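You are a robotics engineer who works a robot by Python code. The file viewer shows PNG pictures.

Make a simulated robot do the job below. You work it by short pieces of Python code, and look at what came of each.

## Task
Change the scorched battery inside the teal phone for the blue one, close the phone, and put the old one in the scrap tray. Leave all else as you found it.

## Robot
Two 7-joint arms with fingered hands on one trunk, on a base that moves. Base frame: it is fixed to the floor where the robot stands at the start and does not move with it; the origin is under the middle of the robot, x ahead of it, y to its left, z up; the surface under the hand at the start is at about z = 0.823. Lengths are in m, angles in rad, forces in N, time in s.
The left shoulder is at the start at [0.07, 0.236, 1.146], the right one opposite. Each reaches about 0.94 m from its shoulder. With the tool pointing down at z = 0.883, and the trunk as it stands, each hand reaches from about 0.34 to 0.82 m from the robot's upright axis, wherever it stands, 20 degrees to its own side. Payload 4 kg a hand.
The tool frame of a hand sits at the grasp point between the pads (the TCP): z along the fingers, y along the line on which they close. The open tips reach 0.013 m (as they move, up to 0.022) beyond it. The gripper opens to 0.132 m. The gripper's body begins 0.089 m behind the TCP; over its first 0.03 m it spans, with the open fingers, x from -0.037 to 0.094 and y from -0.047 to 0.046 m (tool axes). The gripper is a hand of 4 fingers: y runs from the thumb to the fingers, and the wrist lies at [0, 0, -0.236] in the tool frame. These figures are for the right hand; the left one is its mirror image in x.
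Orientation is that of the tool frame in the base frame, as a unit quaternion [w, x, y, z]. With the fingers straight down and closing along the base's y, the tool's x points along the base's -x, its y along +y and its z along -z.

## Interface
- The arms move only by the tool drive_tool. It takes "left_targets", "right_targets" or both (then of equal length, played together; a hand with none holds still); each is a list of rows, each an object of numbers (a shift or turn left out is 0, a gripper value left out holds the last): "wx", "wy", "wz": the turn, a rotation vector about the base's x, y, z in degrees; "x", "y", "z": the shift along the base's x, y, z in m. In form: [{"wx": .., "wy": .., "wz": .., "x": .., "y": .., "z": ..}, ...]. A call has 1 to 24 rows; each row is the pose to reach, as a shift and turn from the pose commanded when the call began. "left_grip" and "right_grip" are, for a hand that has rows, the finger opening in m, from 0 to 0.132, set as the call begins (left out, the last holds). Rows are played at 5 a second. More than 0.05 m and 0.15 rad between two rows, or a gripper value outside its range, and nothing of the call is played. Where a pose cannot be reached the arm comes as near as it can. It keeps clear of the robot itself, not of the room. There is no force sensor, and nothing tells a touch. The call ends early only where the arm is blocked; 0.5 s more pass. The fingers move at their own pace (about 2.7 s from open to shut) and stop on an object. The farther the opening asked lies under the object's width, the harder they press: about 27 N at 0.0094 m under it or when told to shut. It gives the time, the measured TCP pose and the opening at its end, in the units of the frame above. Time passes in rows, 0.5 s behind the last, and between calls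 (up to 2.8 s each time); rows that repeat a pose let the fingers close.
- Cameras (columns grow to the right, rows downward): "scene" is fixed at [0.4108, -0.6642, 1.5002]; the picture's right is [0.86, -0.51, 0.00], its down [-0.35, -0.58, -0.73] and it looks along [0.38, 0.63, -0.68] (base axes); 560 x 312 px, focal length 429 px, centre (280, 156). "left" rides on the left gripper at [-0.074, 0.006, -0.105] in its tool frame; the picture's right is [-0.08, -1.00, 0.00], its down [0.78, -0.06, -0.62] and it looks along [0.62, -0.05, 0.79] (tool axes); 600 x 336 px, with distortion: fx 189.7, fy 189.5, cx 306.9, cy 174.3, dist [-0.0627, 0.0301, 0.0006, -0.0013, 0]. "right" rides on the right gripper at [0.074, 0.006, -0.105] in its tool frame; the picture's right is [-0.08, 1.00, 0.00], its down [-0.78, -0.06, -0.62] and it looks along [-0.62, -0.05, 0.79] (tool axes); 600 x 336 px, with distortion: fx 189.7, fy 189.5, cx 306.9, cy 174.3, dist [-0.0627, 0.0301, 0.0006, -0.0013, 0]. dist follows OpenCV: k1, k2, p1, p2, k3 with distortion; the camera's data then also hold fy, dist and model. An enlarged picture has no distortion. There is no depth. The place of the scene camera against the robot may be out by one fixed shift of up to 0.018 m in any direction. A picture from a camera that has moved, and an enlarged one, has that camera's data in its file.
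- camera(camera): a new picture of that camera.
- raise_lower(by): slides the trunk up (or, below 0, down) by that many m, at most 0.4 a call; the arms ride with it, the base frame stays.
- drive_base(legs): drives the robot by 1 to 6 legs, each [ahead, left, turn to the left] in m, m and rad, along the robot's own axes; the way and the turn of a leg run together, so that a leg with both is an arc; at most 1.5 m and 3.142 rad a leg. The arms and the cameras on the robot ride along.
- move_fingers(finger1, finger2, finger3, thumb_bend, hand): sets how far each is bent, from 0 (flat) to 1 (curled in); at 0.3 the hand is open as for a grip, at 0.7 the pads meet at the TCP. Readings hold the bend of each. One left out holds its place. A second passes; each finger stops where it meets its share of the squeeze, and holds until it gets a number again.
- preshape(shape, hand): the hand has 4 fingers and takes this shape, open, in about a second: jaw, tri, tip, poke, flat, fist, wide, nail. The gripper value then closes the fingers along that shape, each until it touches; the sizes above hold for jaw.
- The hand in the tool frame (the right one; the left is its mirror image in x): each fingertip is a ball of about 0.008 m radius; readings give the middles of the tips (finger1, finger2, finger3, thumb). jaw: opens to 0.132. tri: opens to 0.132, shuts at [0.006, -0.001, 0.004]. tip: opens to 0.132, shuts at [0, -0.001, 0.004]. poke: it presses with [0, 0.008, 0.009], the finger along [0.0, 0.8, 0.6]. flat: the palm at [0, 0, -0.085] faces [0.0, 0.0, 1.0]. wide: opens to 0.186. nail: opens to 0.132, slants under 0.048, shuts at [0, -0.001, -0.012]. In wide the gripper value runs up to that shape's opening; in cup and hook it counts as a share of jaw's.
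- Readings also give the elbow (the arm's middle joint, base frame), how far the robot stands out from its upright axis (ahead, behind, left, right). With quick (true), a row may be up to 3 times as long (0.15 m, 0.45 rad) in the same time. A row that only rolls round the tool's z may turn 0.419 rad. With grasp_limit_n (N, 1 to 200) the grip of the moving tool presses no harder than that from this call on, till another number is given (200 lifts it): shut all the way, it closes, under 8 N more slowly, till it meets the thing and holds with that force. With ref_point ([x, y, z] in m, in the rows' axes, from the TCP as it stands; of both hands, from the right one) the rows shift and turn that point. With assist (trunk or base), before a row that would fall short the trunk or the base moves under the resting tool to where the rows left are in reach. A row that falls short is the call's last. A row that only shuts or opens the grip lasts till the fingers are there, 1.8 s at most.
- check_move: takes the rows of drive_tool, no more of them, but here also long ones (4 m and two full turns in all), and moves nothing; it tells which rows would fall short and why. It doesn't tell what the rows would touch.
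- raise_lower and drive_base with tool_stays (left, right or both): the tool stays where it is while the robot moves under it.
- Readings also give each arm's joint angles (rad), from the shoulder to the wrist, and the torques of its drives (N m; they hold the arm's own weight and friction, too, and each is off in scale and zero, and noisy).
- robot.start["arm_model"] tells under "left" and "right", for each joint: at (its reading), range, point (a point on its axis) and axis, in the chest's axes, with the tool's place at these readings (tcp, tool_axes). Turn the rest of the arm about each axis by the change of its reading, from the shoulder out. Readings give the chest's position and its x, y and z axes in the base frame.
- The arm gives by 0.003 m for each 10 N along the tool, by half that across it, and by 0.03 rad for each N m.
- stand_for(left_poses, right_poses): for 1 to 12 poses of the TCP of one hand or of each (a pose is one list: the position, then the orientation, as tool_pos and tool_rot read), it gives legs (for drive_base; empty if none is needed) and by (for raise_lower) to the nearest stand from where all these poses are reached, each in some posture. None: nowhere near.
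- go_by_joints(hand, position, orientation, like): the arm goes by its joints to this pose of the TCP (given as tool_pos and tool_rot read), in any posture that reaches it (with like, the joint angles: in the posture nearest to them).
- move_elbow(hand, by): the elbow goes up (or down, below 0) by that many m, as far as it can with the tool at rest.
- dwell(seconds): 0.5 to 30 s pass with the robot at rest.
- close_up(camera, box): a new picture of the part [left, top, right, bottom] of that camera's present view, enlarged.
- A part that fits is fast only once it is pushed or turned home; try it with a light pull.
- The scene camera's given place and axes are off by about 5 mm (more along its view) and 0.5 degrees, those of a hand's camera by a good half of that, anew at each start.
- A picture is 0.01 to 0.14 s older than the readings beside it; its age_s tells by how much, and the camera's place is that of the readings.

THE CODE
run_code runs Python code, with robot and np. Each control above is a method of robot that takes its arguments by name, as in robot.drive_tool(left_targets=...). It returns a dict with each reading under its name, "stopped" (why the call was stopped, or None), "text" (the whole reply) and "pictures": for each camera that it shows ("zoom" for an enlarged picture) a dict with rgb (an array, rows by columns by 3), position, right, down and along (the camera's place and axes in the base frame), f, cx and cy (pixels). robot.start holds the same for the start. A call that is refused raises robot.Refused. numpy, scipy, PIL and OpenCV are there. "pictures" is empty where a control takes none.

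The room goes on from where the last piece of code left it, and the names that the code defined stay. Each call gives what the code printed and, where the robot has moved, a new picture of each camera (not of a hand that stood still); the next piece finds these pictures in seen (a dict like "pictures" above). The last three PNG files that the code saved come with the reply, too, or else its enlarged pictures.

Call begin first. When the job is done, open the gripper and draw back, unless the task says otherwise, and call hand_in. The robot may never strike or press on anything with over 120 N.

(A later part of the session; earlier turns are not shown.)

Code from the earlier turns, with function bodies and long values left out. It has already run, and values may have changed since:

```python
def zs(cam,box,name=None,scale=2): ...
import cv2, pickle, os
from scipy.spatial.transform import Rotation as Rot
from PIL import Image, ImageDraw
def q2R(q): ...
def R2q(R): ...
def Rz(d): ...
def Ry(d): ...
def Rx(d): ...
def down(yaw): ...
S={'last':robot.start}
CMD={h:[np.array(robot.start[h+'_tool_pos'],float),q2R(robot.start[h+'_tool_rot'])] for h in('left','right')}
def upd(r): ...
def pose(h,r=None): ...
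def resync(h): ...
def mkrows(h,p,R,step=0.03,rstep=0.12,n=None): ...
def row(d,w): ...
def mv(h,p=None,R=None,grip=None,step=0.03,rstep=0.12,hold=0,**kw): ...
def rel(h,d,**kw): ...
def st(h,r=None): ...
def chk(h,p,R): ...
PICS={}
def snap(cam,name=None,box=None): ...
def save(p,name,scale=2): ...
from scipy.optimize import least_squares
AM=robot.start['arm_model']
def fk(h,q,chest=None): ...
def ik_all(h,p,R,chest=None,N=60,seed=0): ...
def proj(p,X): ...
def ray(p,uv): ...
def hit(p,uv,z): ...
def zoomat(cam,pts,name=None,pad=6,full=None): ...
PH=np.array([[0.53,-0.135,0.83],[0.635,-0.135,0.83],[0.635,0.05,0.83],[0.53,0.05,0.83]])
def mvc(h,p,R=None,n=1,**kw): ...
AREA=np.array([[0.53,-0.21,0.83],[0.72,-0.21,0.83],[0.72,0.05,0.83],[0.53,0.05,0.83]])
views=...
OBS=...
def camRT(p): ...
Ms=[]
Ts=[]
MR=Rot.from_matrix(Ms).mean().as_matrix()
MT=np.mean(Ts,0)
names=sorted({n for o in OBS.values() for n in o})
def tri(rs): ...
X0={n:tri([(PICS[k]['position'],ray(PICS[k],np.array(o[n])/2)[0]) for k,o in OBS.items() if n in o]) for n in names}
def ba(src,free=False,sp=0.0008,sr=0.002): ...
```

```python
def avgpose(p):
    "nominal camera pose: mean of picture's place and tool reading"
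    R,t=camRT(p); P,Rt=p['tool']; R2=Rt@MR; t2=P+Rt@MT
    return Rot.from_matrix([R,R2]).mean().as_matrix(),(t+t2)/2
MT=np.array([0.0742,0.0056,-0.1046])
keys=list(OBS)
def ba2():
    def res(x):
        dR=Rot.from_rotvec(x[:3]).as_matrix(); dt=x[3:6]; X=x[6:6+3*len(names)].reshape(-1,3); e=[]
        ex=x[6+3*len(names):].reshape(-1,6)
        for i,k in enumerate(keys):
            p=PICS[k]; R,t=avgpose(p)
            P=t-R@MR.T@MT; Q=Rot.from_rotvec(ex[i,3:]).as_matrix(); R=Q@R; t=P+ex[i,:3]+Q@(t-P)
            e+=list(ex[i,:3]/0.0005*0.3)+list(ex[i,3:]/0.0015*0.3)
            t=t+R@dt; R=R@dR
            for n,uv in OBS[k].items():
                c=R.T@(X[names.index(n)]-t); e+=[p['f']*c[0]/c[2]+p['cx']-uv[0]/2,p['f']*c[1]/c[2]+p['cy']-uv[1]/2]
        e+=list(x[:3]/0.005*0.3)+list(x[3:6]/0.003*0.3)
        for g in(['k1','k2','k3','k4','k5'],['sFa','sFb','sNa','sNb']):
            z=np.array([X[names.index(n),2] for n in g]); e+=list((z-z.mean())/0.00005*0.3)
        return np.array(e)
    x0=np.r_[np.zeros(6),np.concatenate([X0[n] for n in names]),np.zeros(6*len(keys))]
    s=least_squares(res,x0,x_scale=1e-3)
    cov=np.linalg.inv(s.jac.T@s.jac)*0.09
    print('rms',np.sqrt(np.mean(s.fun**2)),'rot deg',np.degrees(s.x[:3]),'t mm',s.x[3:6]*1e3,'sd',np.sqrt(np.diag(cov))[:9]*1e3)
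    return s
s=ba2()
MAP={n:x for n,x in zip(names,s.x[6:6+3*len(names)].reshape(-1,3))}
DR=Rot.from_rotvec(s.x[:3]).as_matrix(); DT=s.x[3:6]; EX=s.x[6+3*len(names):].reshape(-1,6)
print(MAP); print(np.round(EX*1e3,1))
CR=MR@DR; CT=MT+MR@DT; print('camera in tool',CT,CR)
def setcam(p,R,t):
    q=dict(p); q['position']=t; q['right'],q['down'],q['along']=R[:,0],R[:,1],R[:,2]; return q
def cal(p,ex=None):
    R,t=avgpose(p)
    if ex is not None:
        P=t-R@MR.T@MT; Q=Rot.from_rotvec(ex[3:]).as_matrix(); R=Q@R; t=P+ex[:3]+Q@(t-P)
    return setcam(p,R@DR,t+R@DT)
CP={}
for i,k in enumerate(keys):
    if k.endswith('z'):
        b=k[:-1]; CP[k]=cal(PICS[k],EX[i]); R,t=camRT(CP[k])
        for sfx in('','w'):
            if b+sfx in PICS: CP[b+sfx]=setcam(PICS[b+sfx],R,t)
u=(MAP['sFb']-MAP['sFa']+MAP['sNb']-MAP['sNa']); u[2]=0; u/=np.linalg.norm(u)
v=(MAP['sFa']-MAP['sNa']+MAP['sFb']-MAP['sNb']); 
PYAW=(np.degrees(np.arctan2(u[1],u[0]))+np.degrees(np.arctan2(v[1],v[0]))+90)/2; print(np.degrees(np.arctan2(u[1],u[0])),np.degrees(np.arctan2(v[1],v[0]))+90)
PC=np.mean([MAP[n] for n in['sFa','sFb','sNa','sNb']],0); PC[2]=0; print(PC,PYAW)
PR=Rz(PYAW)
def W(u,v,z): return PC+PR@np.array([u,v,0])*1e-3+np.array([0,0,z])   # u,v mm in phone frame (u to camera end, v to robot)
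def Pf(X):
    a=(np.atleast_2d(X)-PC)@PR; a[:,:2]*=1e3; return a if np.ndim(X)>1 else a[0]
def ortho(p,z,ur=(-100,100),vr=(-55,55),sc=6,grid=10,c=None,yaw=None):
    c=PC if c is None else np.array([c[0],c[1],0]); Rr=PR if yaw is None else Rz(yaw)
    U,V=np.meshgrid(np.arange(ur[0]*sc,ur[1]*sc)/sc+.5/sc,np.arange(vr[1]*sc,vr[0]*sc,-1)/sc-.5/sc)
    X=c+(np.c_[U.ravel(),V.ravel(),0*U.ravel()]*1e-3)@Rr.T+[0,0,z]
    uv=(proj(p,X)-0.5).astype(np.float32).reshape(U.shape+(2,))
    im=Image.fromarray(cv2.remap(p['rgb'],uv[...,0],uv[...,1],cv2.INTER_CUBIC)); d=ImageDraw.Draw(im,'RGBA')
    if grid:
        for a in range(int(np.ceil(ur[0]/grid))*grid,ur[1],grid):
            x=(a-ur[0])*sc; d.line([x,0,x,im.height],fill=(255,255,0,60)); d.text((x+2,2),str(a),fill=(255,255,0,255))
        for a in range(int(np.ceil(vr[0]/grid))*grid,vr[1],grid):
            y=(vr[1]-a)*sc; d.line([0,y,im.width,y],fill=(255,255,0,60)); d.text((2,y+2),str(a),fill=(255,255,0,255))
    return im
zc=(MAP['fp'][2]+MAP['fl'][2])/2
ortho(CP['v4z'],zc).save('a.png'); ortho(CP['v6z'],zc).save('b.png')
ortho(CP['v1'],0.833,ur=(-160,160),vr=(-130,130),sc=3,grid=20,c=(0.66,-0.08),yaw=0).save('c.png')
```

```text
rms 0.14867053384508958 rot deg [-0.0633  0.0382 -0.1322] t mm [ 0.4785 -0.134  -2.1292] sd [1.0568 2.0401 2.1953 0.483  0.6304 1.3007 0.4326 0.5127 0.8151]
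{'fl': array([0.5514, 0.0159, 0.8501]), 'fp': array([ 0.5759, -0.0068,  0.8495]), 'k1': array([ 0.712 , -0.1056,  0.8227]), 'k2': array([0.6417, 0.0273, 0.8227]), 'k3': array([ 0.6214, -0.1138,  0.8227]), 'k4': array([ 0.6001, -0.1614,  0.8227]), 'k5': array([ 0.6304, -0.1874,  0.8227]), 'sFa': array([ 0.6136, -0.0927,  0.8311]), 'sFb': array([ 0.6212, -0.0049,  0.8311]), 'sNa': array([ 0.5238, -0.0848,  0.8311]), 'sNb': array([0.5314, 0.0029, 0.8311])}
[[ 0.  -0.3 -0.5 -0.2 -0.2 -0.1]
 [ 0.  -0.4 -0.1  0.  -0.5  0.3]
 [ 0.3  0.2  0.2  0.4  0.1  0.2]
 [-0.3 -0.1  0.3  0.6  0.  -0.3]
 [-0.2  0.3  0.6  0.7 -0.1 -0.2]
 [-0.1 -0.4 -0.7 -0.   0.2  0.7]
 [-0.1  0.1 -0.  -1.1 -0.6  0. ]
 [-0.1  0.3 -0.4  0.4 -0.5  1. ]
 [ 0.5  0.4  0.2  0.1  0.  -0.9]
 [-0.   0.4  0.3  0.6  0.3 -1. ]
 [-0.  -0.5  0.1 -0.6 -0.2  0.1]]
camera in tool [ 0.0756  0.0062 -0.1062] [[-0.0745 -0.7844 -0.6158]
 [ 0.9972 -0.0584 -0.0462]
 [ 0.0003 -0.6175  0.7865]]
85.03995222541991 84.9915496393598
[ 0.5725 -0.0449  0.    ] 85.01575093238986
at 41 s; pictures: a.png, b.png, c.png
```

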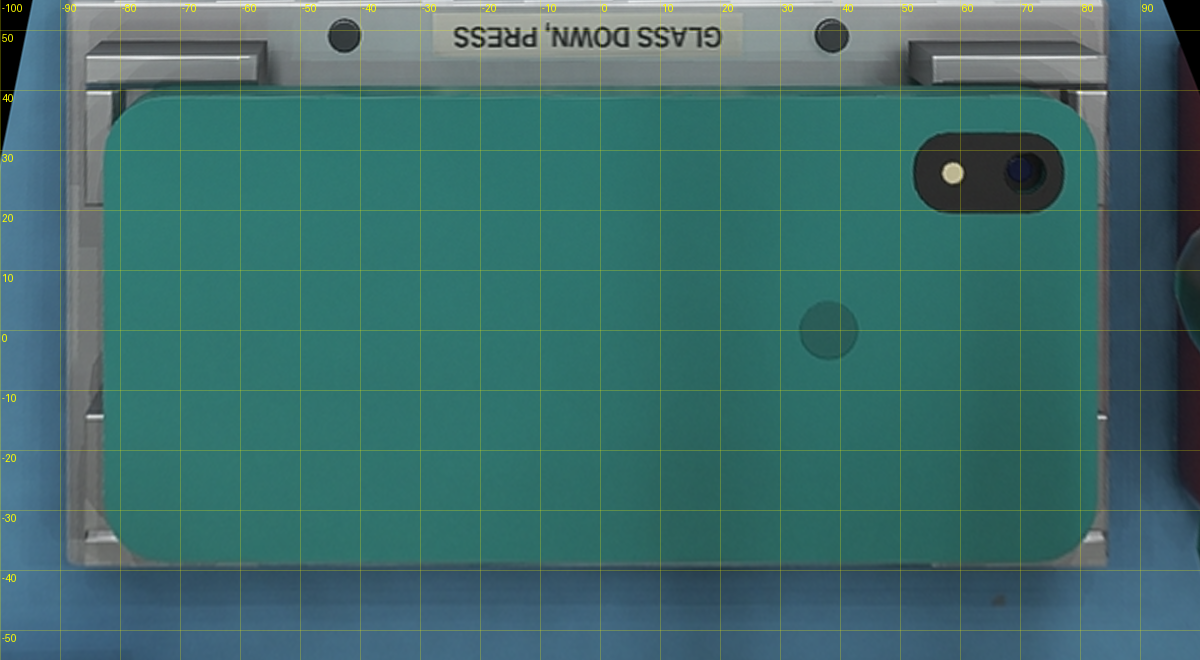

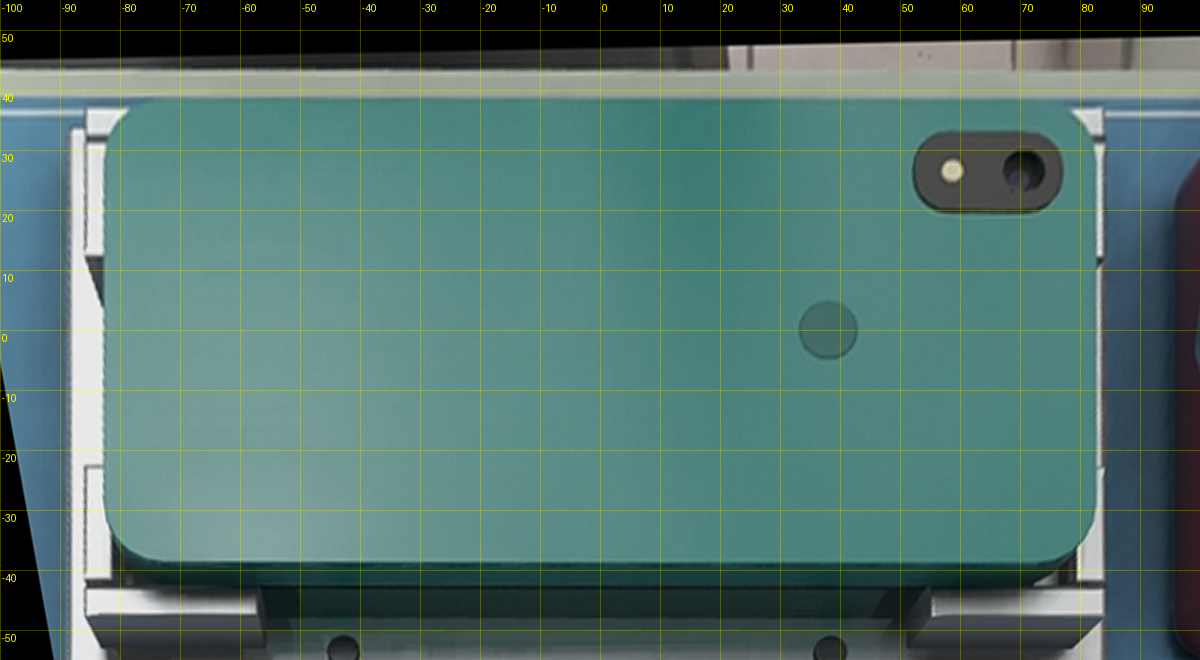

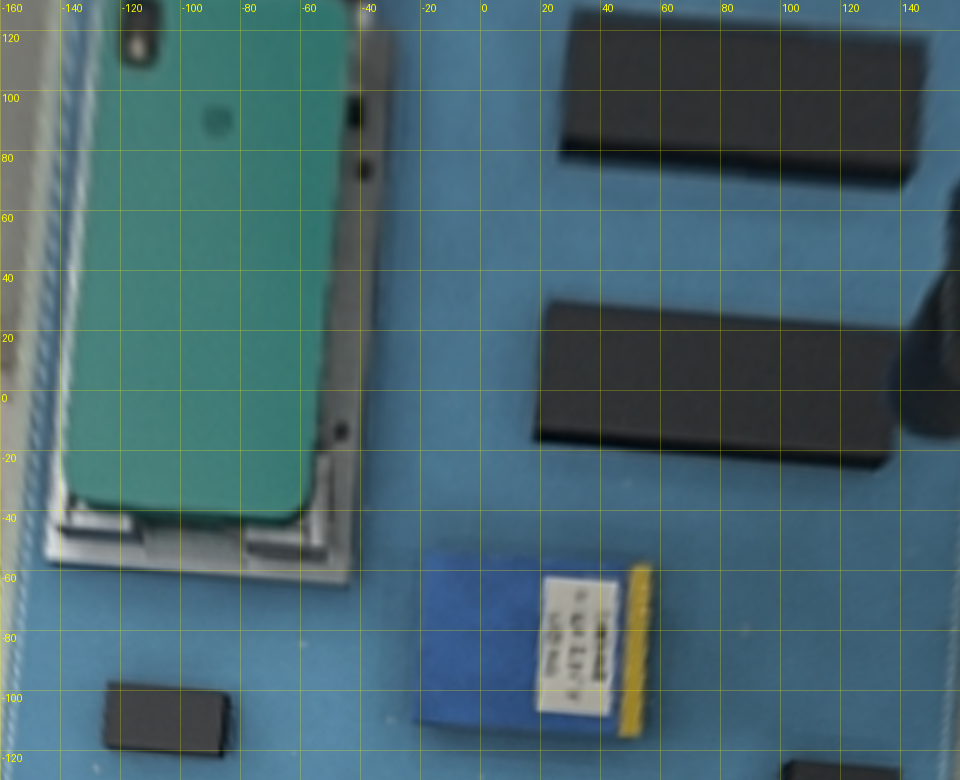

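```python
mv('right',[0.52,-0.10,0.98],down(85),hold=1)
r=upd(robot.drive_base(legs=[[0.07,0,0]])); resync('left');resync('right')
for k in ['left_tool_pos','right_tool_pos','left_elbow','stands out','chest position','robot x, y, heading']: print(k,r[k])
for g in(0.10,0.086,0.078,0.07,0.056,0.04):
    r=mv('right',grip=g,hold=4); print(g,r['right_finger_gap'],r['right_fingertips'],r['right_bend'],r['right_tool_pos'])
chk('right',[0.747,0.02,0.85],down(-5))
```

```text
left_tool_pos [0.5688, 0.2341, 1.1761]
right_tool_pos [0.5896, -0.1006, 0.9793]
left_elbow [0.2814, 0.3312, 1.4882]
stands out [0.608, 0.288, 0.499, 0.329]
chest position [0.0769, -0.0792, 1.2256]
robot x, y, heading [0.0699, -0.0801, 0.001]
0.1 0.0991 [[0.0233, 0.058, 0.0061], [0.0, 0.0579, 0.0063], [-0.0231, 0.058, 0.0058], [0.0002, -0.0589, 0.0044]] [0.4, 0.4, 0.4, 0.41] [0.5894, -0.1006, 0.9794]
0.086 0.0857 [[0.0226, 0.0511, 0.0046], [-0.0001, 0.051, 0.0052], [-0.0223, 0.0515, 0.0048], [-0.0005, -0.0536, 0.0025]] [0.44, 0.44, 0.44, 0.44] [0.5894, -0.1006, 0.9794]
0.078 0.0768 [[0.0231, 0.047, 0.0055], [-0.0003, 0.0471, 0.005], [-0.0228, 0.0464, 0.0056], [0.0001, -0.0484, 0.004]] [0.46, 0.46, 0.47, 0.47] [0.5894, -0.1006, 0.9794]
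0.07 0.0688 [[0.023, 0.0429, 0.0043], [-0.0001, 0.0428, 0.005], [-0.0227, 0.0429, 0.0049], [-0.0007, -0.0437, 0.0033]] [0.49, 0.49, 0.49, 0.49] [0.5894, -0.1006, 0.9794]
0.056 0.0559 [[0.0234, 0.0367, 0.0056], [0.0005, 0.0358, 0.0053], [-0.0234, 0.0368, 0.0045], [-0.0004, -0.0384, 0.0029]] [0.53, 0.53, 0.53, 0.53] [0.5894, -0.1006, 0.9794]
0.04 0.039 [[0.0229, 0.0286, 0.0053], [0.0, 0.0279, 0.0046], [-0.0233, 0.0278, 0.0044], [0.001, -0.0299, 0.0039]] [0.58, 0.58, 0.58, 0.58] [0.5894, -0.1006, 0.9794]
right hand would fall short: row 10, 11 (row 10: joint 2, 3 at its end (1 is at the shoulder); short by 0.024 m and 0.14 rad; no clear posture reaches the last pose from here; it does with the base 0.1 m ahead and 0.0 to the left; it does with the tool turned by [0.175, -0.192, 0.0] rad about the base axes; with assist the robot looks for a place from which the rows are in reach)
right fingertips at the last pose, as now bent (base frame): [[0.728, 0.051, 0.845], [0.751, 0.049, 0.845], [0.774, 0.047, 0.845], [0.746, -0.009, 0.846]]
at 55 s; pictures: scene, right, left
```

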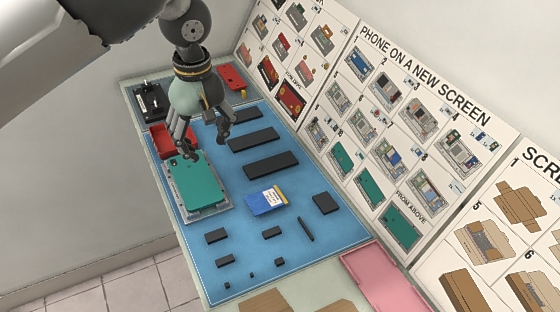

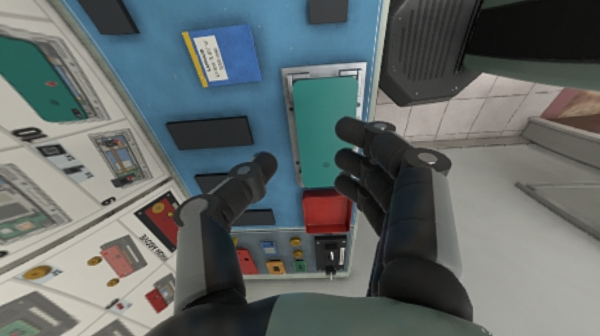

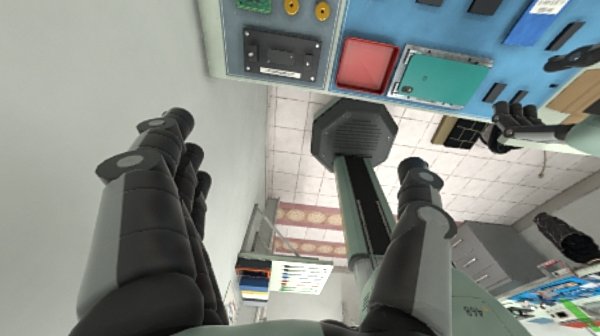

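```python
mv('right',grip=0.10,hold=2)
st0=robot.start['pictures']['right']
ortho(st0,0.833,ur=(-170,170),vr=(-130,130),sc=3,grid=20,c=(0.66,-0.2),yaw=0).save('a.png')
def PQ(p,R): return [float(x) for x in p]+R2q(R)
poses=[PQ([0.5725,-0.045,0.85],down(85)),PQ([0.578,0.02,0.85],down(85)),PQ([0.5725,-0.045,0.95],down(85)),PQ([0.72,-0.25,0.84],down(85)),PQ([0.78,-0.23,0.84],down(85)),PQ([0.677,-0.164,0.84],down(-5)),PQ([0.58,0.1,0.86],down(85))]
print(robot.stand_for(right_poses=poses)['text'])
print(robot.stand_for(right_poses=poses+[PQ([0.74,-0.076,0.84],down(-5))])['text'])
print(robot.stand_for(right_poses=poses+[PQ([0.747,0.02,0.84],down(-5))])['text'])
chk('right',[0.74,-0.07,0.84],down(-5))
chk('right',[0.58,0.1,0.86],down(85))
chk('right',[0.78,-0.23,0.84],down(85))
chk('right',[0.72,-0.25,0.84],down(85))
```

```text
legs: [[0.075, 0.0, 0.0]]
by: -0.1
legs: [[0.15, 0.0, 0.0]]
by: 0.0
legs: [[0.15, 0.075, 0.0]]
by: 0.0
every row is in reach
right fingertips at the last pose, as now bent (base frame): [[0.724, -0.009, 0.834], [0.747, -0.011, 0.834], [0.77, -0.013, 0.835], [0.737, -0.129, 0.837]]
right hand would fall short: row 5 (row 5: the arm would meet the other arm; short by 0.005 m and 0.0 rad; the last pose is in reach with the trunk moved by -0.05 m; with assist the robot looks for a place from which the rows are in reach)
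right fingertips at the last pose, as now bent (base frame): [[0.522, 0.083, 0.854], [0.524, 0.106, 0.854], [0.526, 0.129, 0.855], [0.642, 0.096, 0.857]]
every row is in reach
right fingertips at the last pose, as now bent (base frame): [[0.722, -0.247, 0.834], [0.724, -0.224, 0.834], [0.726, -0.201, 0.835], [0.842, -0.234, 0.837]]
every row is in reach
right fingertips at the last pose, as now bent (base frame): [[0.662, -0.267, 0.834], [0.664, -0.244, 0.834], [0.666, -0.221, 0.835], [0.782, -0.254, 0.837]]
at 57 s; pictures: scene, right, a.png
```

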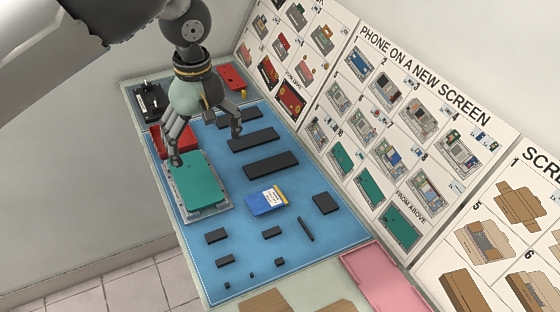

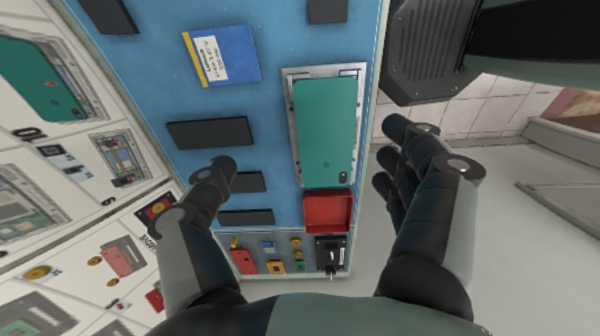

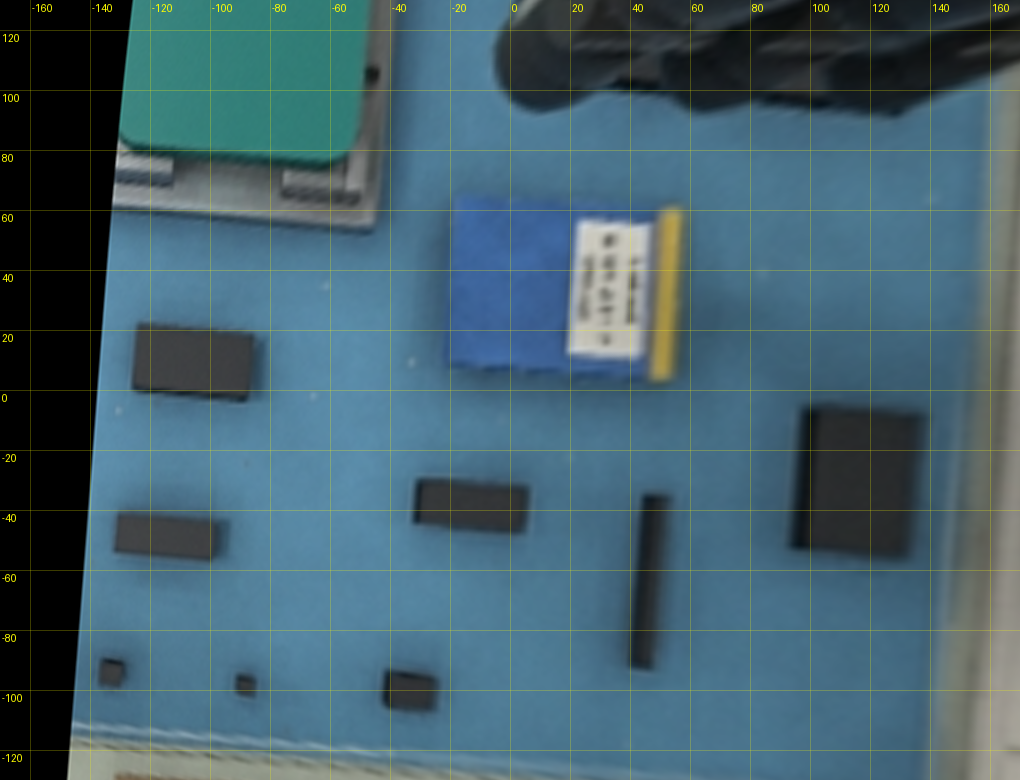

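```python
def ik_near(h,p,R,q0,chest=None):
    rg=np.array(AM[h]['range'])
    def res(q):
        P,Rt,_=fk(h,q,chest); return np.r_[P-p,0.3*Rot.from_matrix(Rt@R.T).as_rotvec(), 2e-3*((q-rg.mean(1))/(rg[:,1]-rg[:,0])*2)**6]
    s=least_squares(res,np.clip(q0,rg[:,0]+1e-3,rg[:,1]-1e-3),bounds=(rg[:,0],rg[:,1]),max_nfev=100); return s.x,np.linalg.norm(s.fun[:6])
c0=np.array(S['last']['chest position']);C0=np.array(S['last']['chest axes']).T
q0=np.array(S['last']['right_joint angles'])
for dx,dz in[(0,0),(0.04,0),(0.08,0)]:
    print(dx,dz)
    for p,y in[([0.5725,-0.045,0.85],85),([0.5725,-0.08,0.96],85),([0.58,0.1,0.86],85),([0.735,-0.07,0.84],-5),([0.707,-0.264,0.84],85)]:
        q,e=ik_near('right',np.array(p),down(y),q0,(c0+[dx,0,dz],C0)); print('  ',p,np.round(q,2),round(e,4))
pl=robot.start['pictures']['left']
print(hit(pl,[[244,92],[250,200]],0.0), hit(pl,[[100,62]],0.82))
pl=seen['left'] if 'left' in seen else snap('left')
print(hit(pl,[[270,90],[266,190]],0.0), hit(pl,[[210,72],[197,5]],0.82))
```

```text
0 0
   [0.5725, -0.045, 0.85] [ 1.76  0.01 -2.04  1.52 -1.12  0.21  0.03] 0.0
   [0.5725, -0.08, 0.96] [ 2.04  0.12 -2.05  1.69 -1.1   0.42  0.08] 0.0
   [0.58, 0.1, 0.86] [ 1.55 -0.4  -1.76  0.83 -1.42  0.1  -0.24] 0.0023
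   [0.735, -0.07, 0.84] [ 1.6  -0.29 -2.38  0.53 -1.1   0.7   1.08] 0.0002
   [0.707, -0.264, 0.84] [ 1.69  0.34 -2.09  1.18 -1.16  0.28 -0.62] 0.0
0.04 0
   [0.5725, -0.045, 0.85] [ 1.78  0.03 -2.03  1.67 -1.1   0.16  0.15] 0.0
   [0.5725, -0.08, 0.96] [ 2.07  0.14 -2.02  1.84 -1.08  0.38  0.2 ] 0.0
   [0.58, 0.1, 0.86] [ 1.69 -0.37 -1.94  1.13 -1.24  0.27  0.05] 0.0001
   [0.735, -0.07, 0.84] [ 1.65 -0.11 -2.1   0.9  -1.18  0.39  1.16] 0.0
   [0.707, -0.264, 0.84] [ 1.71  0.44 -2.07  1.4  -1.15  0.2  -0.51] 0.0
0.08 0
   [0.5725, -0.045, 0.85] [ 1.79  0.04 -2.02  1.81 -1.09  0.11  0.27] 0.0
   [0.5725, -0.08, 0.96] [ 2.09  0.16 -1.99  1.98 -1.07  0.34  0.32] 0.0
   [0.58, 0.1, 0.86] [ 1.7  -0.35 -1.91  1.3  -1.23  0.22  0.18] 0.0001
   [0.735, -0.07, 0.84] [ 1.69 -0.02 -2.07  1.17 -1.15  0.3   1.31] 0.0
   [0.707, -0.264, 0.84] [ 1.73  0.51 -2.07  1.6  -1.15  0.13 -0.41] 0.0
[[ 0.2878  0.4844  0.    ]
 [-0.6343  0.5443  0.    ]] [[0.5485 0.4693 0.82  ]]
[[ 0.3024  0.4704  0.    ]
 [-0.5886  0.5563  0.    ]] [[0.5511 0.4529 0.82  ]
 [0.6635 0.4486 0.82  ]]
at 57 s; pictures: none, as the robot has not moved
```

```python
r=upd(robot.drive_base(legs=[[0.06,0,0]])); resync('left');resync('right')
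for k in ['left_tool_pos','right_tool_pos','left_elbow','stands out','chest position','chest axes','robot x, y, heading']: print(k,r[k])
def locate(p,obs,sp=0.0006,sr=0.002,verbose=True):
    "refine the camera of picture p from marks {name or xyz: uv}; gives picture with refined camera and true tool pose"
    q=cal(p); R,t=camRT(q); P=t-R@CR.T@CT
    Xs=np.array([o[0] for o in obs]); U=np.array([o[1] for o in obs])
    def mk(x):
        Q=Rot.from_rotvec(x[3:]).as_matrix(); return setcam(q,Q@R,P+x[:3]+Q@(t-P))
    def res(x): return np.r_[(proj(mk(x),Xs)-U).ravel(),x[:3]/sp*0.3,x[3:]/sr*0.3]
    s=least_squares(res,np.zeros(6),x_scale=1e-3); q=mk(s.x); R2,t2=camRT(q)
    Rt=R2@CR.T; q['true']=(t2-Rt@CT,Rt)
    if verbose: print('loc: dx mm',np.round(s.x[:3]*1e3,2),'dr mrad',np.round(s.x[3:]*1e3,1),'px',np.round(np.abs(s.fun[:-6]).max(),2))
    return q
def blob(p,X,rad,dark=True,q=None,srch=0.0025):
    "centre of a round mark near X, by correlation in a rectified patch"
    q=q or cal(p); sc=8; n=int((rad*1.7+srch)*1e3*sc)
    U,V=np.meshgrid(np.arange(-n,n+1)/sc*1e-3,np.arange(-n,n+1)/sc*1e-3)
    uv=(proj(q,X+np.c_[U.ravel(),V.ravel(),0*U.ravel()])-0.5).astype(np.float32).reshape(U.shape+(2,))
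    H,Wd=p['rgb'].shape[:2]
    if uv[...,0].min()<0 or uv[...,1].min()<0 or uv[...,0].max()>Wd-1 or uv[...,1].max()>H-1: return None,0
    g=cv2.remap(p['rgb'].astype(np.float32).mean(2),uv[...,0],uv[...,1],cv2.INTER_LINEAR)
    m=int(rad*1.45*1e3*sc); a,b=np.meshgrid(np.arange(-m,m+1),np.arange(-m,m+1))
    T=np.clip(rad*1e3*sc-np.hypot(a,b)+0.5,0,1).astype(np.float32)*(-1 if dark else 1)
    c=cv2.matchTemplate(g,T,cv2.TM_CCOEFF_NORMED); j,i=np.unravel_index(c.argmax(),c.shape)
    d=np.array([i+m-n,j+m-n,0])/sc*1e-3
    return proj(q,X+d)[0],c.max()
MARKS={'sFa':(0.003,True),'sFb':(0.003,True),'sNa':(0.003,True),'sNb':(0.003,True),'fp':(0.005,True),'fl':(0.0018,False),'k4':(0.0011,False),'k5':(0.0011,False),'k1':(0.0008,False)}
def autoloc(p,use=None,thr=0.72,verbose=True):
    obs=[];txt=[]
    for n in (use or MARKS):
        uv,c=blob(p,MAP[n],*MARKS[n])
        if uv is not None:
            txt.append('%s %.2f'%(n,c))
            if c>thr: obs.append((MAP[n],uv))
    if verbose: print(txt)
    if not obs:
        q=cal(p); R2,t2=camRT(q); Rt=R2@CR.T; q['true']=(t2-Rt@CT,Rt); return q
    return locate(p,obs,verbose=verbose)
def tell(q):
    P,R=q['true']; e=Rot.from_matrix(R@down(PYAW).T).as_rotvec(degrees=True)
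    print('true tool: u,v,z',np.round(Pf(P),4),'rot about u,v,z',np.round(PR.T@e,2))
mvc('right',W(0,0,0.90),down(PYAW),grip=0.10); st('right')
f=snap('right'); z=zoomat('right',PH,'h1',full=f); q=autoloc(z); tell(q); print(Pf(pose('right')[0]))
save(z,'a.png')
```

```text
left_tool_pos [0.6292, 0.2335, 1.1759]
right_tool_pos [0.6509, -0.0987, 0.9789]
left_elbow [0.3424, 0.3326, 1.4886]
stands out [0.6, 0.288, 0.499, 0.329]
chest position [0.1359, -0.0812, 1.2248]
chest axes [[1.0, 0.001, -0.0045], [-0.001, 1.0, -0.001], [0.0044, 0.001, 1.0]]
robot x, y, heading [0.1313, -0.0818, -0.001]
right t 61.5 pos [ 0.572  -0.0437  0.9004] err mm [-0.5  1.2  0.4] rot err [0.25 0.07 0.2 ] gap 0.0996 q [1.927, 0.045, -2.014, 1.815, -1.073, 0.244, 0.267] tq [12.65, 5.22, 7.3, -1.47, 0.0, -0.4, 0.08]
['sFa 0.73', 'sFb 0.75', 'sNa 0.69', 'sNb 0.67', 'fp 0.93', 'fl 0.93', 'k1 0.87']
loc: dx mm [-0.18 -0.65 -0.71] dr mrad [-1.  -0.6 -0.3] px 0.3
true tool: u,v,z [0.178  0.3933 0.8986] rot about u,v,z [ 0.08 -0.09  0.16]
[1.1291 0.5819 0.9004]
at 62 s; pictures: scene, right, left, a.png
```

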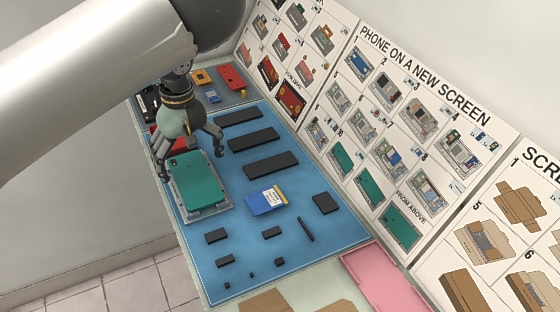

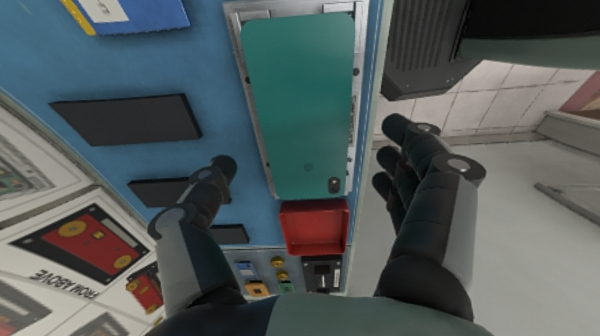

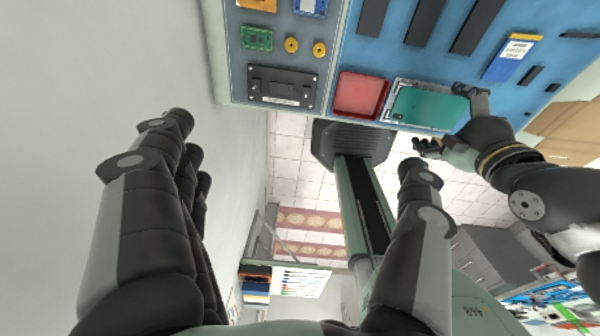

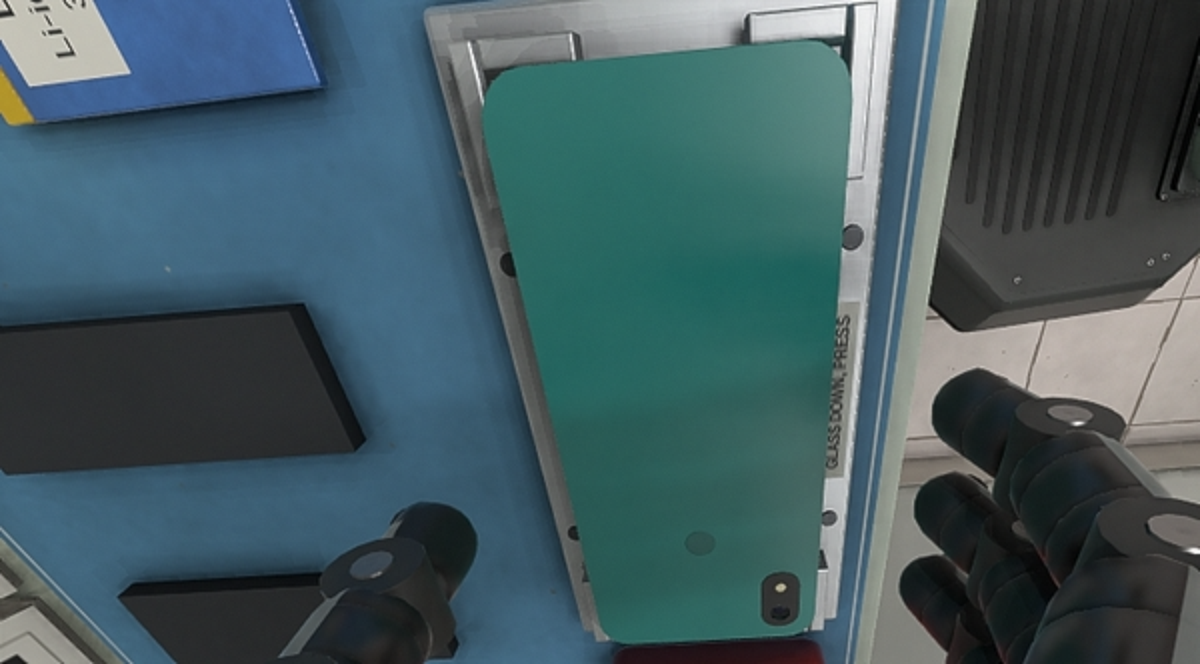

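```python
def sync(q): CMD['right']=[q['true'][0].copy(),q['true'][1].copy()]
def look(name=None,pts=None,use=None,verbose=True,pad=6):
    f=snap('right'); z=zoomat('right',PH if pts is None else pts,None,full=f,pad=pad); q=autoloc(z,use,verbose=verbose)
    q['full']=setcam(f,*camRT(q))
    if verbose: tell(q)
    if name: CP[name]=q
    return q
def tipsW(q=None,h='right'):
    P,R=q['true'] if q else pose(h); return P+np.array(S['last'][h+'_fingertips'])@R.T
def drawtips(q,im=None,sc=2):
    im=im or Image.fromarray(q['rgb']).resize((q['rgb'].shape[1]*sc,q['rgb'].shape[0]*sc),Image.BICUBIC); d=ImageDraw.Draw(im)
    for X in tipsW(q):
        a=X-q['position']; a/=np.linalg.norm(a); e1=np.cross(a,[0,0,1]); e1/=np.linalg.norm(e1); e2=np.cross(a,e1)
        th=np.linspace(0,2*np.pi,40)[:,None]; uv=proj(q,X+0.008*(np.cos(th)*e1+np.sin(th)*e2))*sc
        d.line([tuple(x) for x in uv],fill=(255,0,0))
    return im
sync(q)
mv('right',W(0,0.8,0.865),down(PYAW),step=0.015,hold=1)
mv('right',W(0,0.8,0.8505),down(PYAW),step=0.005,hold=2); st('right')
GR=np.array([W(a,b,0.845) for a in(-50,80) for b in(-65,65)])
q=look('c0',GR); print(Pf(tipsW(q)))
drawtips(q).save('a.png')
```

```text
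right t 64.0 pos [ 0.5702 -0.0449  0.8501] err mm [-1.5 -0.1 -0.4] rot err [-0.34 -0.31 -0.37] gap 0.0996 q [1.847, 0.007, -2.086, 1.775, -1.023, 0.166, 0.267] tq [12.69, 4.13, 8.45, -1.09, -0.02, -0.2, 0.06]
['sFa 0.43', 'sFb 0.52', 'sNa 0.73', 'sNb 0.56', 'fp 0.95', 'fl 0.95']
loc: dx mm [1.13 0.46 0.19] dr mrad [ 0.7 -0.1  0.2] px 0.19
true tool: u,v,z [-0.0904  0.6597  0.8503] rot about u,v,z [-0.31  0.29 -0.36]
[[-22.953   58.9701   0.8436]
 [ -0.3549  58.7254   0.8434]
 [ 23.0526  58.6844   0.8447]
 [ -0.3846 -59.0552   0.8476]]
at 64 s; pictures: scene, right, a.png
```

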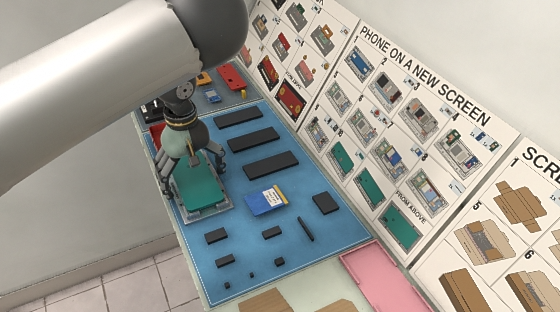

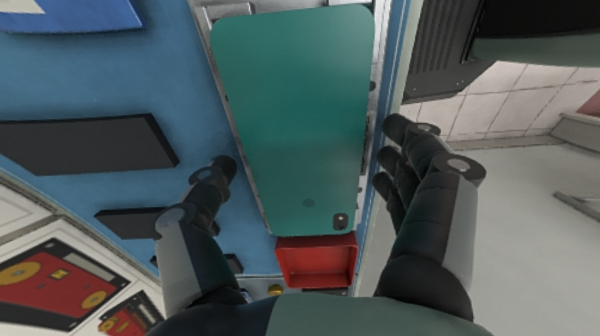

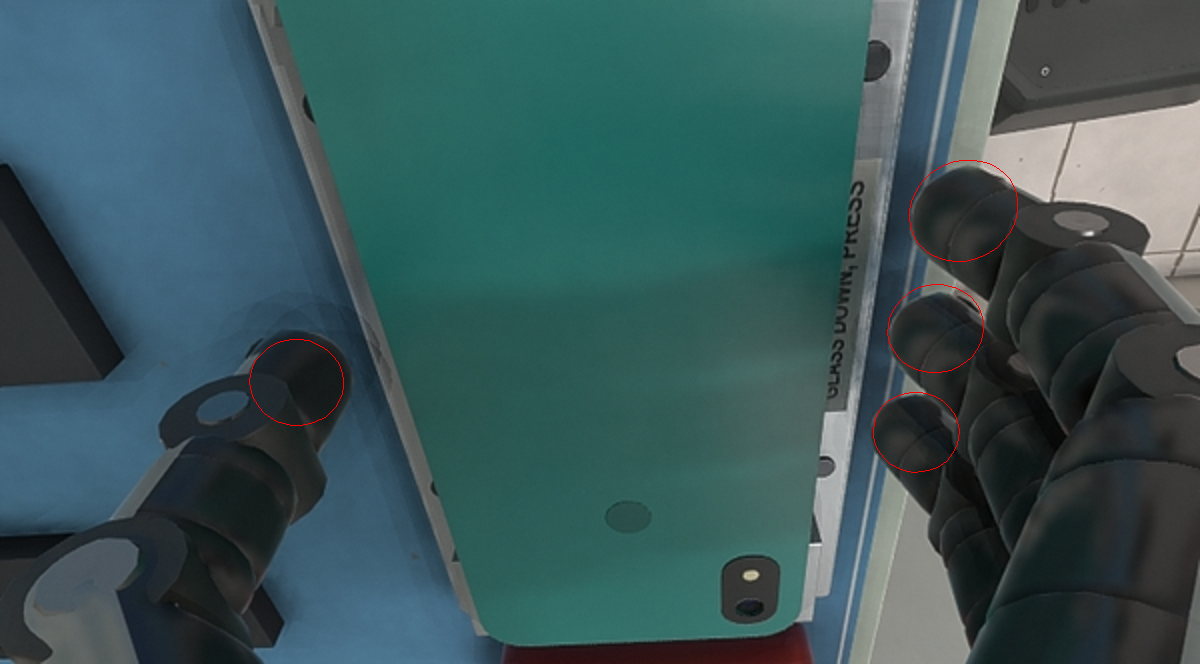

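```python
def fing(r=None,h='right'):
    r=r or S['last']; print('gap',r[h+'_finger_gap'],'bend',r[h+'_bend'],'tips',np.round(np.array(r[h+'_fingertips'])*1e3,1).tolist())
sync(q)
mv('right',W(0,0.8,0.8503),down(PYAW),grip=0.084,hold=3)
r=mv('right',grip=0.06,hold=6,grasp_limit_n=20); st('right'); fing()
qg=look('c1',GR,use=['fp','fl','sNb']); COVER_GRASP=qg['true']; print(Pf(tipsW(qg)))
save(qg,'a.png')
for i in range(3):
    r=rel('right',[0,0,0.002],hold=1); st('right'); fing()
q=look('c2',GR,use=['sNa','sNb']); save(q,'b.png')
```

```text
right t 67.4 pos [ 0.5704 -0.0448  0.8501] err mm [-1.3  0.  -0.2] rot err [0.01 0.32 0.2 ] gap 0.0719 q [1.847, 0.01, -2.086, 1.77, -1.019, 0.176, 0.25] tq [12.86, 4.31, 8.03, -0.86, -0.03, -0.53, 0.04]
gap 0.0719 bend [0.48, 0.48, 0.48, 0.48] tips [[23.3, 44.8, 4.2], [-0.3, 43.7, 5.2], [-22.6, 44.5, 4.8], [-0.1, -46.1, 4.1]]
['fp 0.94', 'fl 0.94', 'sNb 0.49']
loc: dx mm [ 0.87  0.07 -0.02] dr mrad [ 0.1  0.1 -0.9] px 0.15
true tool: u,v,z [-0.1277  0.7905  0.8504] rot about u,v,z [0.29 0.05 0.07]
[[-23.4885  45.5814   0.8464]
 [  0.112   44.5167   0.8454]
 [ 22.4113  45.3432   0.8458]
 [  0.0274 -45.2879   0.846 ]]
right t 67.9 pos [ 0.5705 -0.0448  0.8505] err mm [-1.2  0.  -1.8] rot err [0.01 0.32 0.2 ] gap 0.0723 q [1.847, 0.01, -2.086, 1.77, -1.021, 0.178, 0.251] tq [13.96, 5.61, 9.26, -2.14, 0.0, -0.83, 0.02]
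gap 0.0723 bend [0.48, 0.48, 0.48, 0.48] tips [[23.3, 44.8, 4.2], [-0.3, 43.7, 5.2], [-22.6, 44.5, 4.8], [-0.1, -46.1, 4.1]]
right t 68.6 pos [ 0.5722 -0.0438  0.8556] err mm [0.5 1.  1.3] rot err [-0.07  0.25  0.2 ] gap 0.0722 q [1.855, 0.014, -2.079, 1.773, -1.025, 0.182, 0.251] tq [11.73, 3.42, 7.95, -1.21, 0.13, 0.02, 0.01]
gap 0.0722 bend [0.48, 0.48, 0.48, 0.48] tips [[23.3, 44.8, 4.2], [-0.3, 43.7, 5.2], [-22.6, 44.5, 4.8], [-0.1, -46.1, 4.1]]
right t 69.1 pos [ 0.5729 -0.0434  0.856 ] err mm [ 1.2  1.4 -0.3] rot err [-0.07  0.25  0.2 ] gap 0.0722 q [1.857, 0.014, -2.077, 1.775, -1.026, 0.185, 0.251] tq [12.19, 3.77, 7.84, -0.36, 0.11, -0.09, -0.11]
gap 0.0722 bend [0.48, 0.48, 0.48, 0.48] tips [[23.3, 44.8, 4.2], [-0.3, 43.7, 5.2], [-22.6, 44.5, 4.8], [-0.1, -46.1, 4.1]]
['sNa 0.54', 'sNb 0.47']
true tool: u,v,z [1.0595 0.6443 0.8563] rot about u,v,z [0.2  0.1  0.17]
at 69 s; pictures: scene, right, a.png, b.png
```

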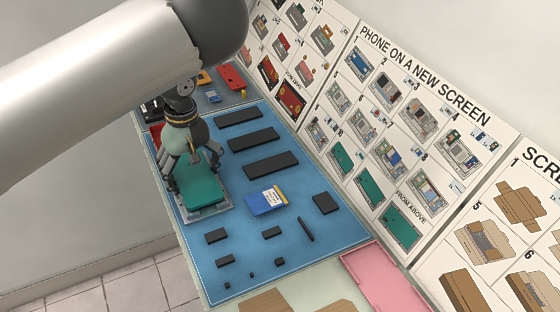

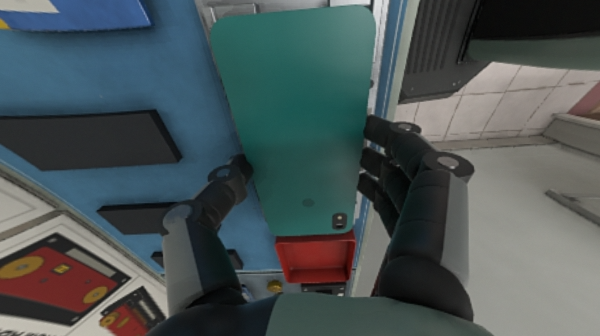

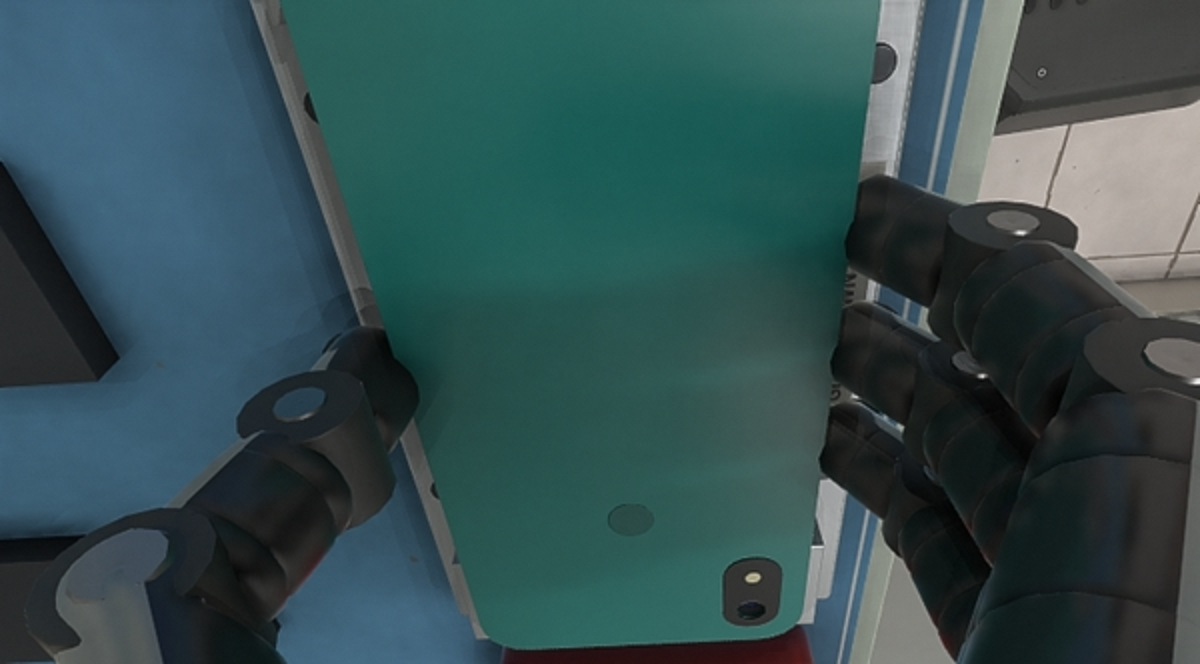

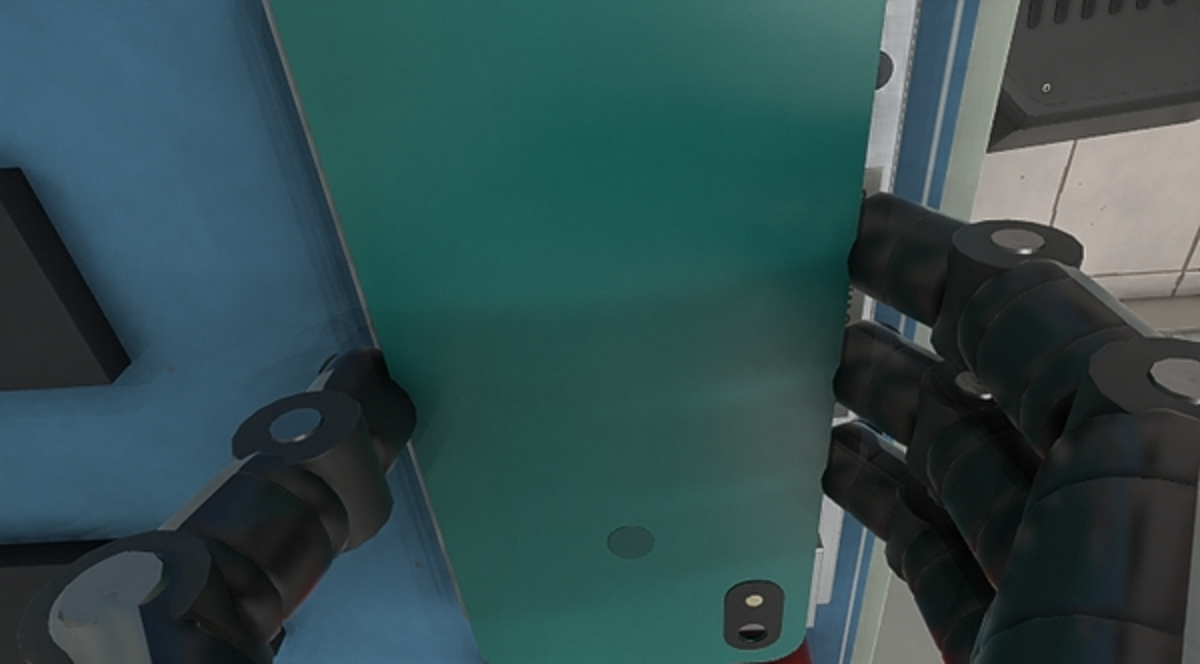

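```python
rel('right',[0,0,0.012],step=0.003); rel('right',[0,0,0.05],step=0.01,hold=1); st('right'); fing()
p=snap('scene',None,[150,120,260,230]); save(p,'a.png')
p=snap('left',None,[380,50,500,150]); save(p,'b.png')
```

```text
right t 72.0 pos [ 0.5713 -0.0443  0.9191] err mm [-0.4  0.5  0.8] rot err [-0.06  0.41  0.2 ] gap 0.0722 q [1.974, 0.049, -2.0, 1.826, -1.08, 0.291, 0.276] tq [12.45, 5.94, 7.31, -1.28, 0.04, -0.29, -0.03]
gap 0.0722 bend [0.48, 0.48, 0.48, 0.48] tips [[23.3, 44.8, 4.2], [-0.3, 43.7, 5.2], [-22.6, 44.5, 4.8], [-0.1, -46.1, 4.1]]
at 72 s; pictures: scene, right, a.png, b.png
```

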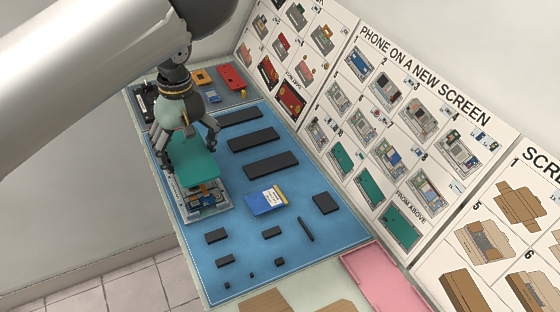

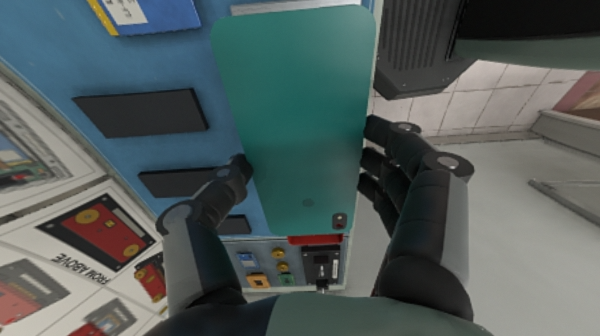

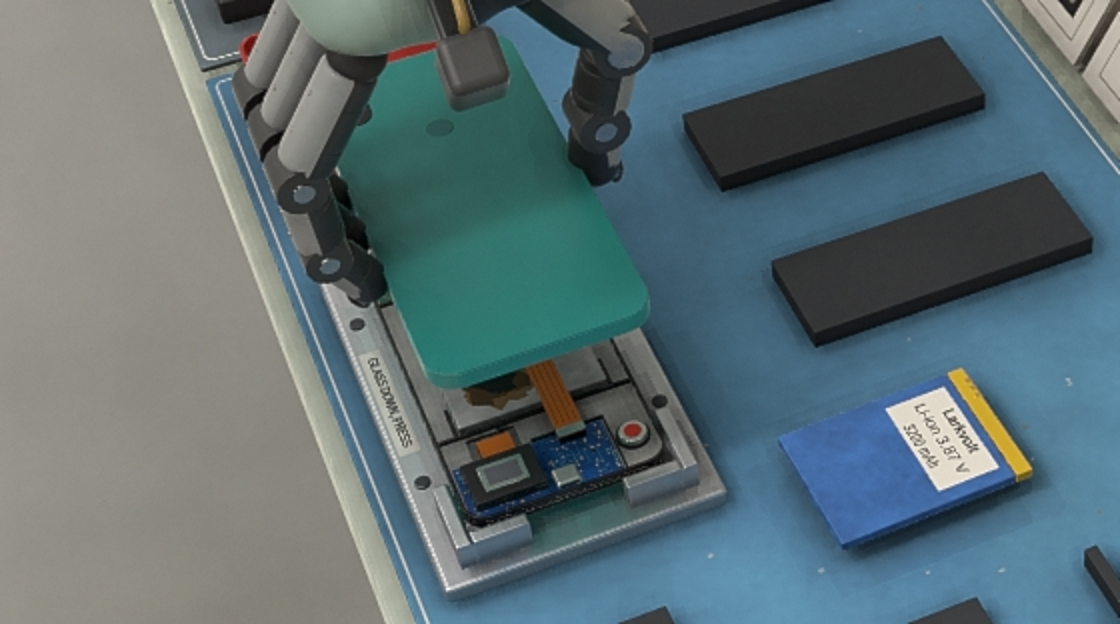

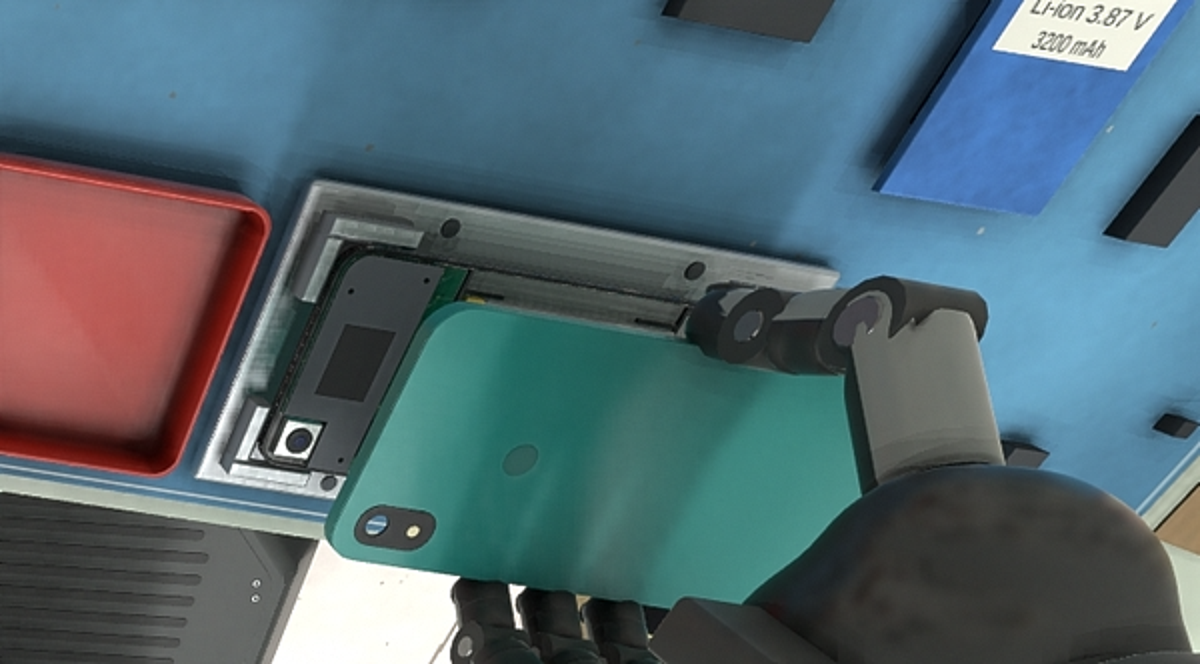

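```python
def trig(obs,sc=2,verbose=True):
    X=tri([(CP[k]['position'],ray(CP[k],np.array(uv)/sc)[0]) for k,uv in obs.items()])
    if verbose: print(X,'phone',Pf(X),'res px',[round(float(np.linalg.norm(proj(CP[k],X)[0]*sc-uv)),1) for k,uv in obs.items()])
    return X
A=trig({'v9z':(123,296),'v10z':(286,243),'v7z':(268,210)})
B=trig({'v9z':(187,433),'v10z':(305,389),'v7z':(283,336),'v5z':(277,172),'v2z':(291,409),'v1z':(206,396)})
print(hit(CP['v2w'],np.array([[245,383],[296,479],[566,483],[545,387]])/2,B[2]))
```

```text
[ 0.6781 -0.0916  0.8314] phone [ -37.4103 -109.3274    0.8314] res px [2.7, 1.3, 2.2]
[ 0.6829 -0.0478  0.8309] phone [   6.6425 -110.2611    0.8309] res px [1.3, 2.1, 2.4, 1.9, 2.1, 1.0]
[[ 0.798  -0.101   0.8309]
 [ 0.8029 -0.0579  0.8309]
 [ 0.6839 -0.0476  0.8309]
 [ 0.679  -0.0911  0.8309]]
at 72 s; pictures: none, as the robot has not moved
```

```python
A2=trig({'v9z':(249,558),'v10z':(329,541),'v7z':(300,468),'v1z':(219,538)})
B2=trig({'v9z':(284,634),'v10z':(346,644),'v7z':(311,549),'v1z':(223,633),'v2z':(345,641)})
A3=trig({'v7z':(322,641),'v8z':(10,10)},verbose=False)
f=snap('left'); 
z=zoomat('left',np.array([[0.67,-0.1,0.83],[0.67,0.15,0.83],[0.72,0.15,0.83],[0.72,-0.1,0.83]]),full=f); save(z,'a.png')
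p=snap('scene',None,[205,100,305,185]); save(p,'b.png')
```

```text
[0.6871 0.0061 0.8315] phone [  60.749  -109.7388    0.8315] res px [0.4, 3.1, 1.6, 1.5]
[0.6916 0.0495 0.8307] phone [ 104.3714 -110.4332    0.8307] res px [1.4, 1.7, 2.3, 0.3, 0.9]
at 72 s; pictures: a.png, b.png
```

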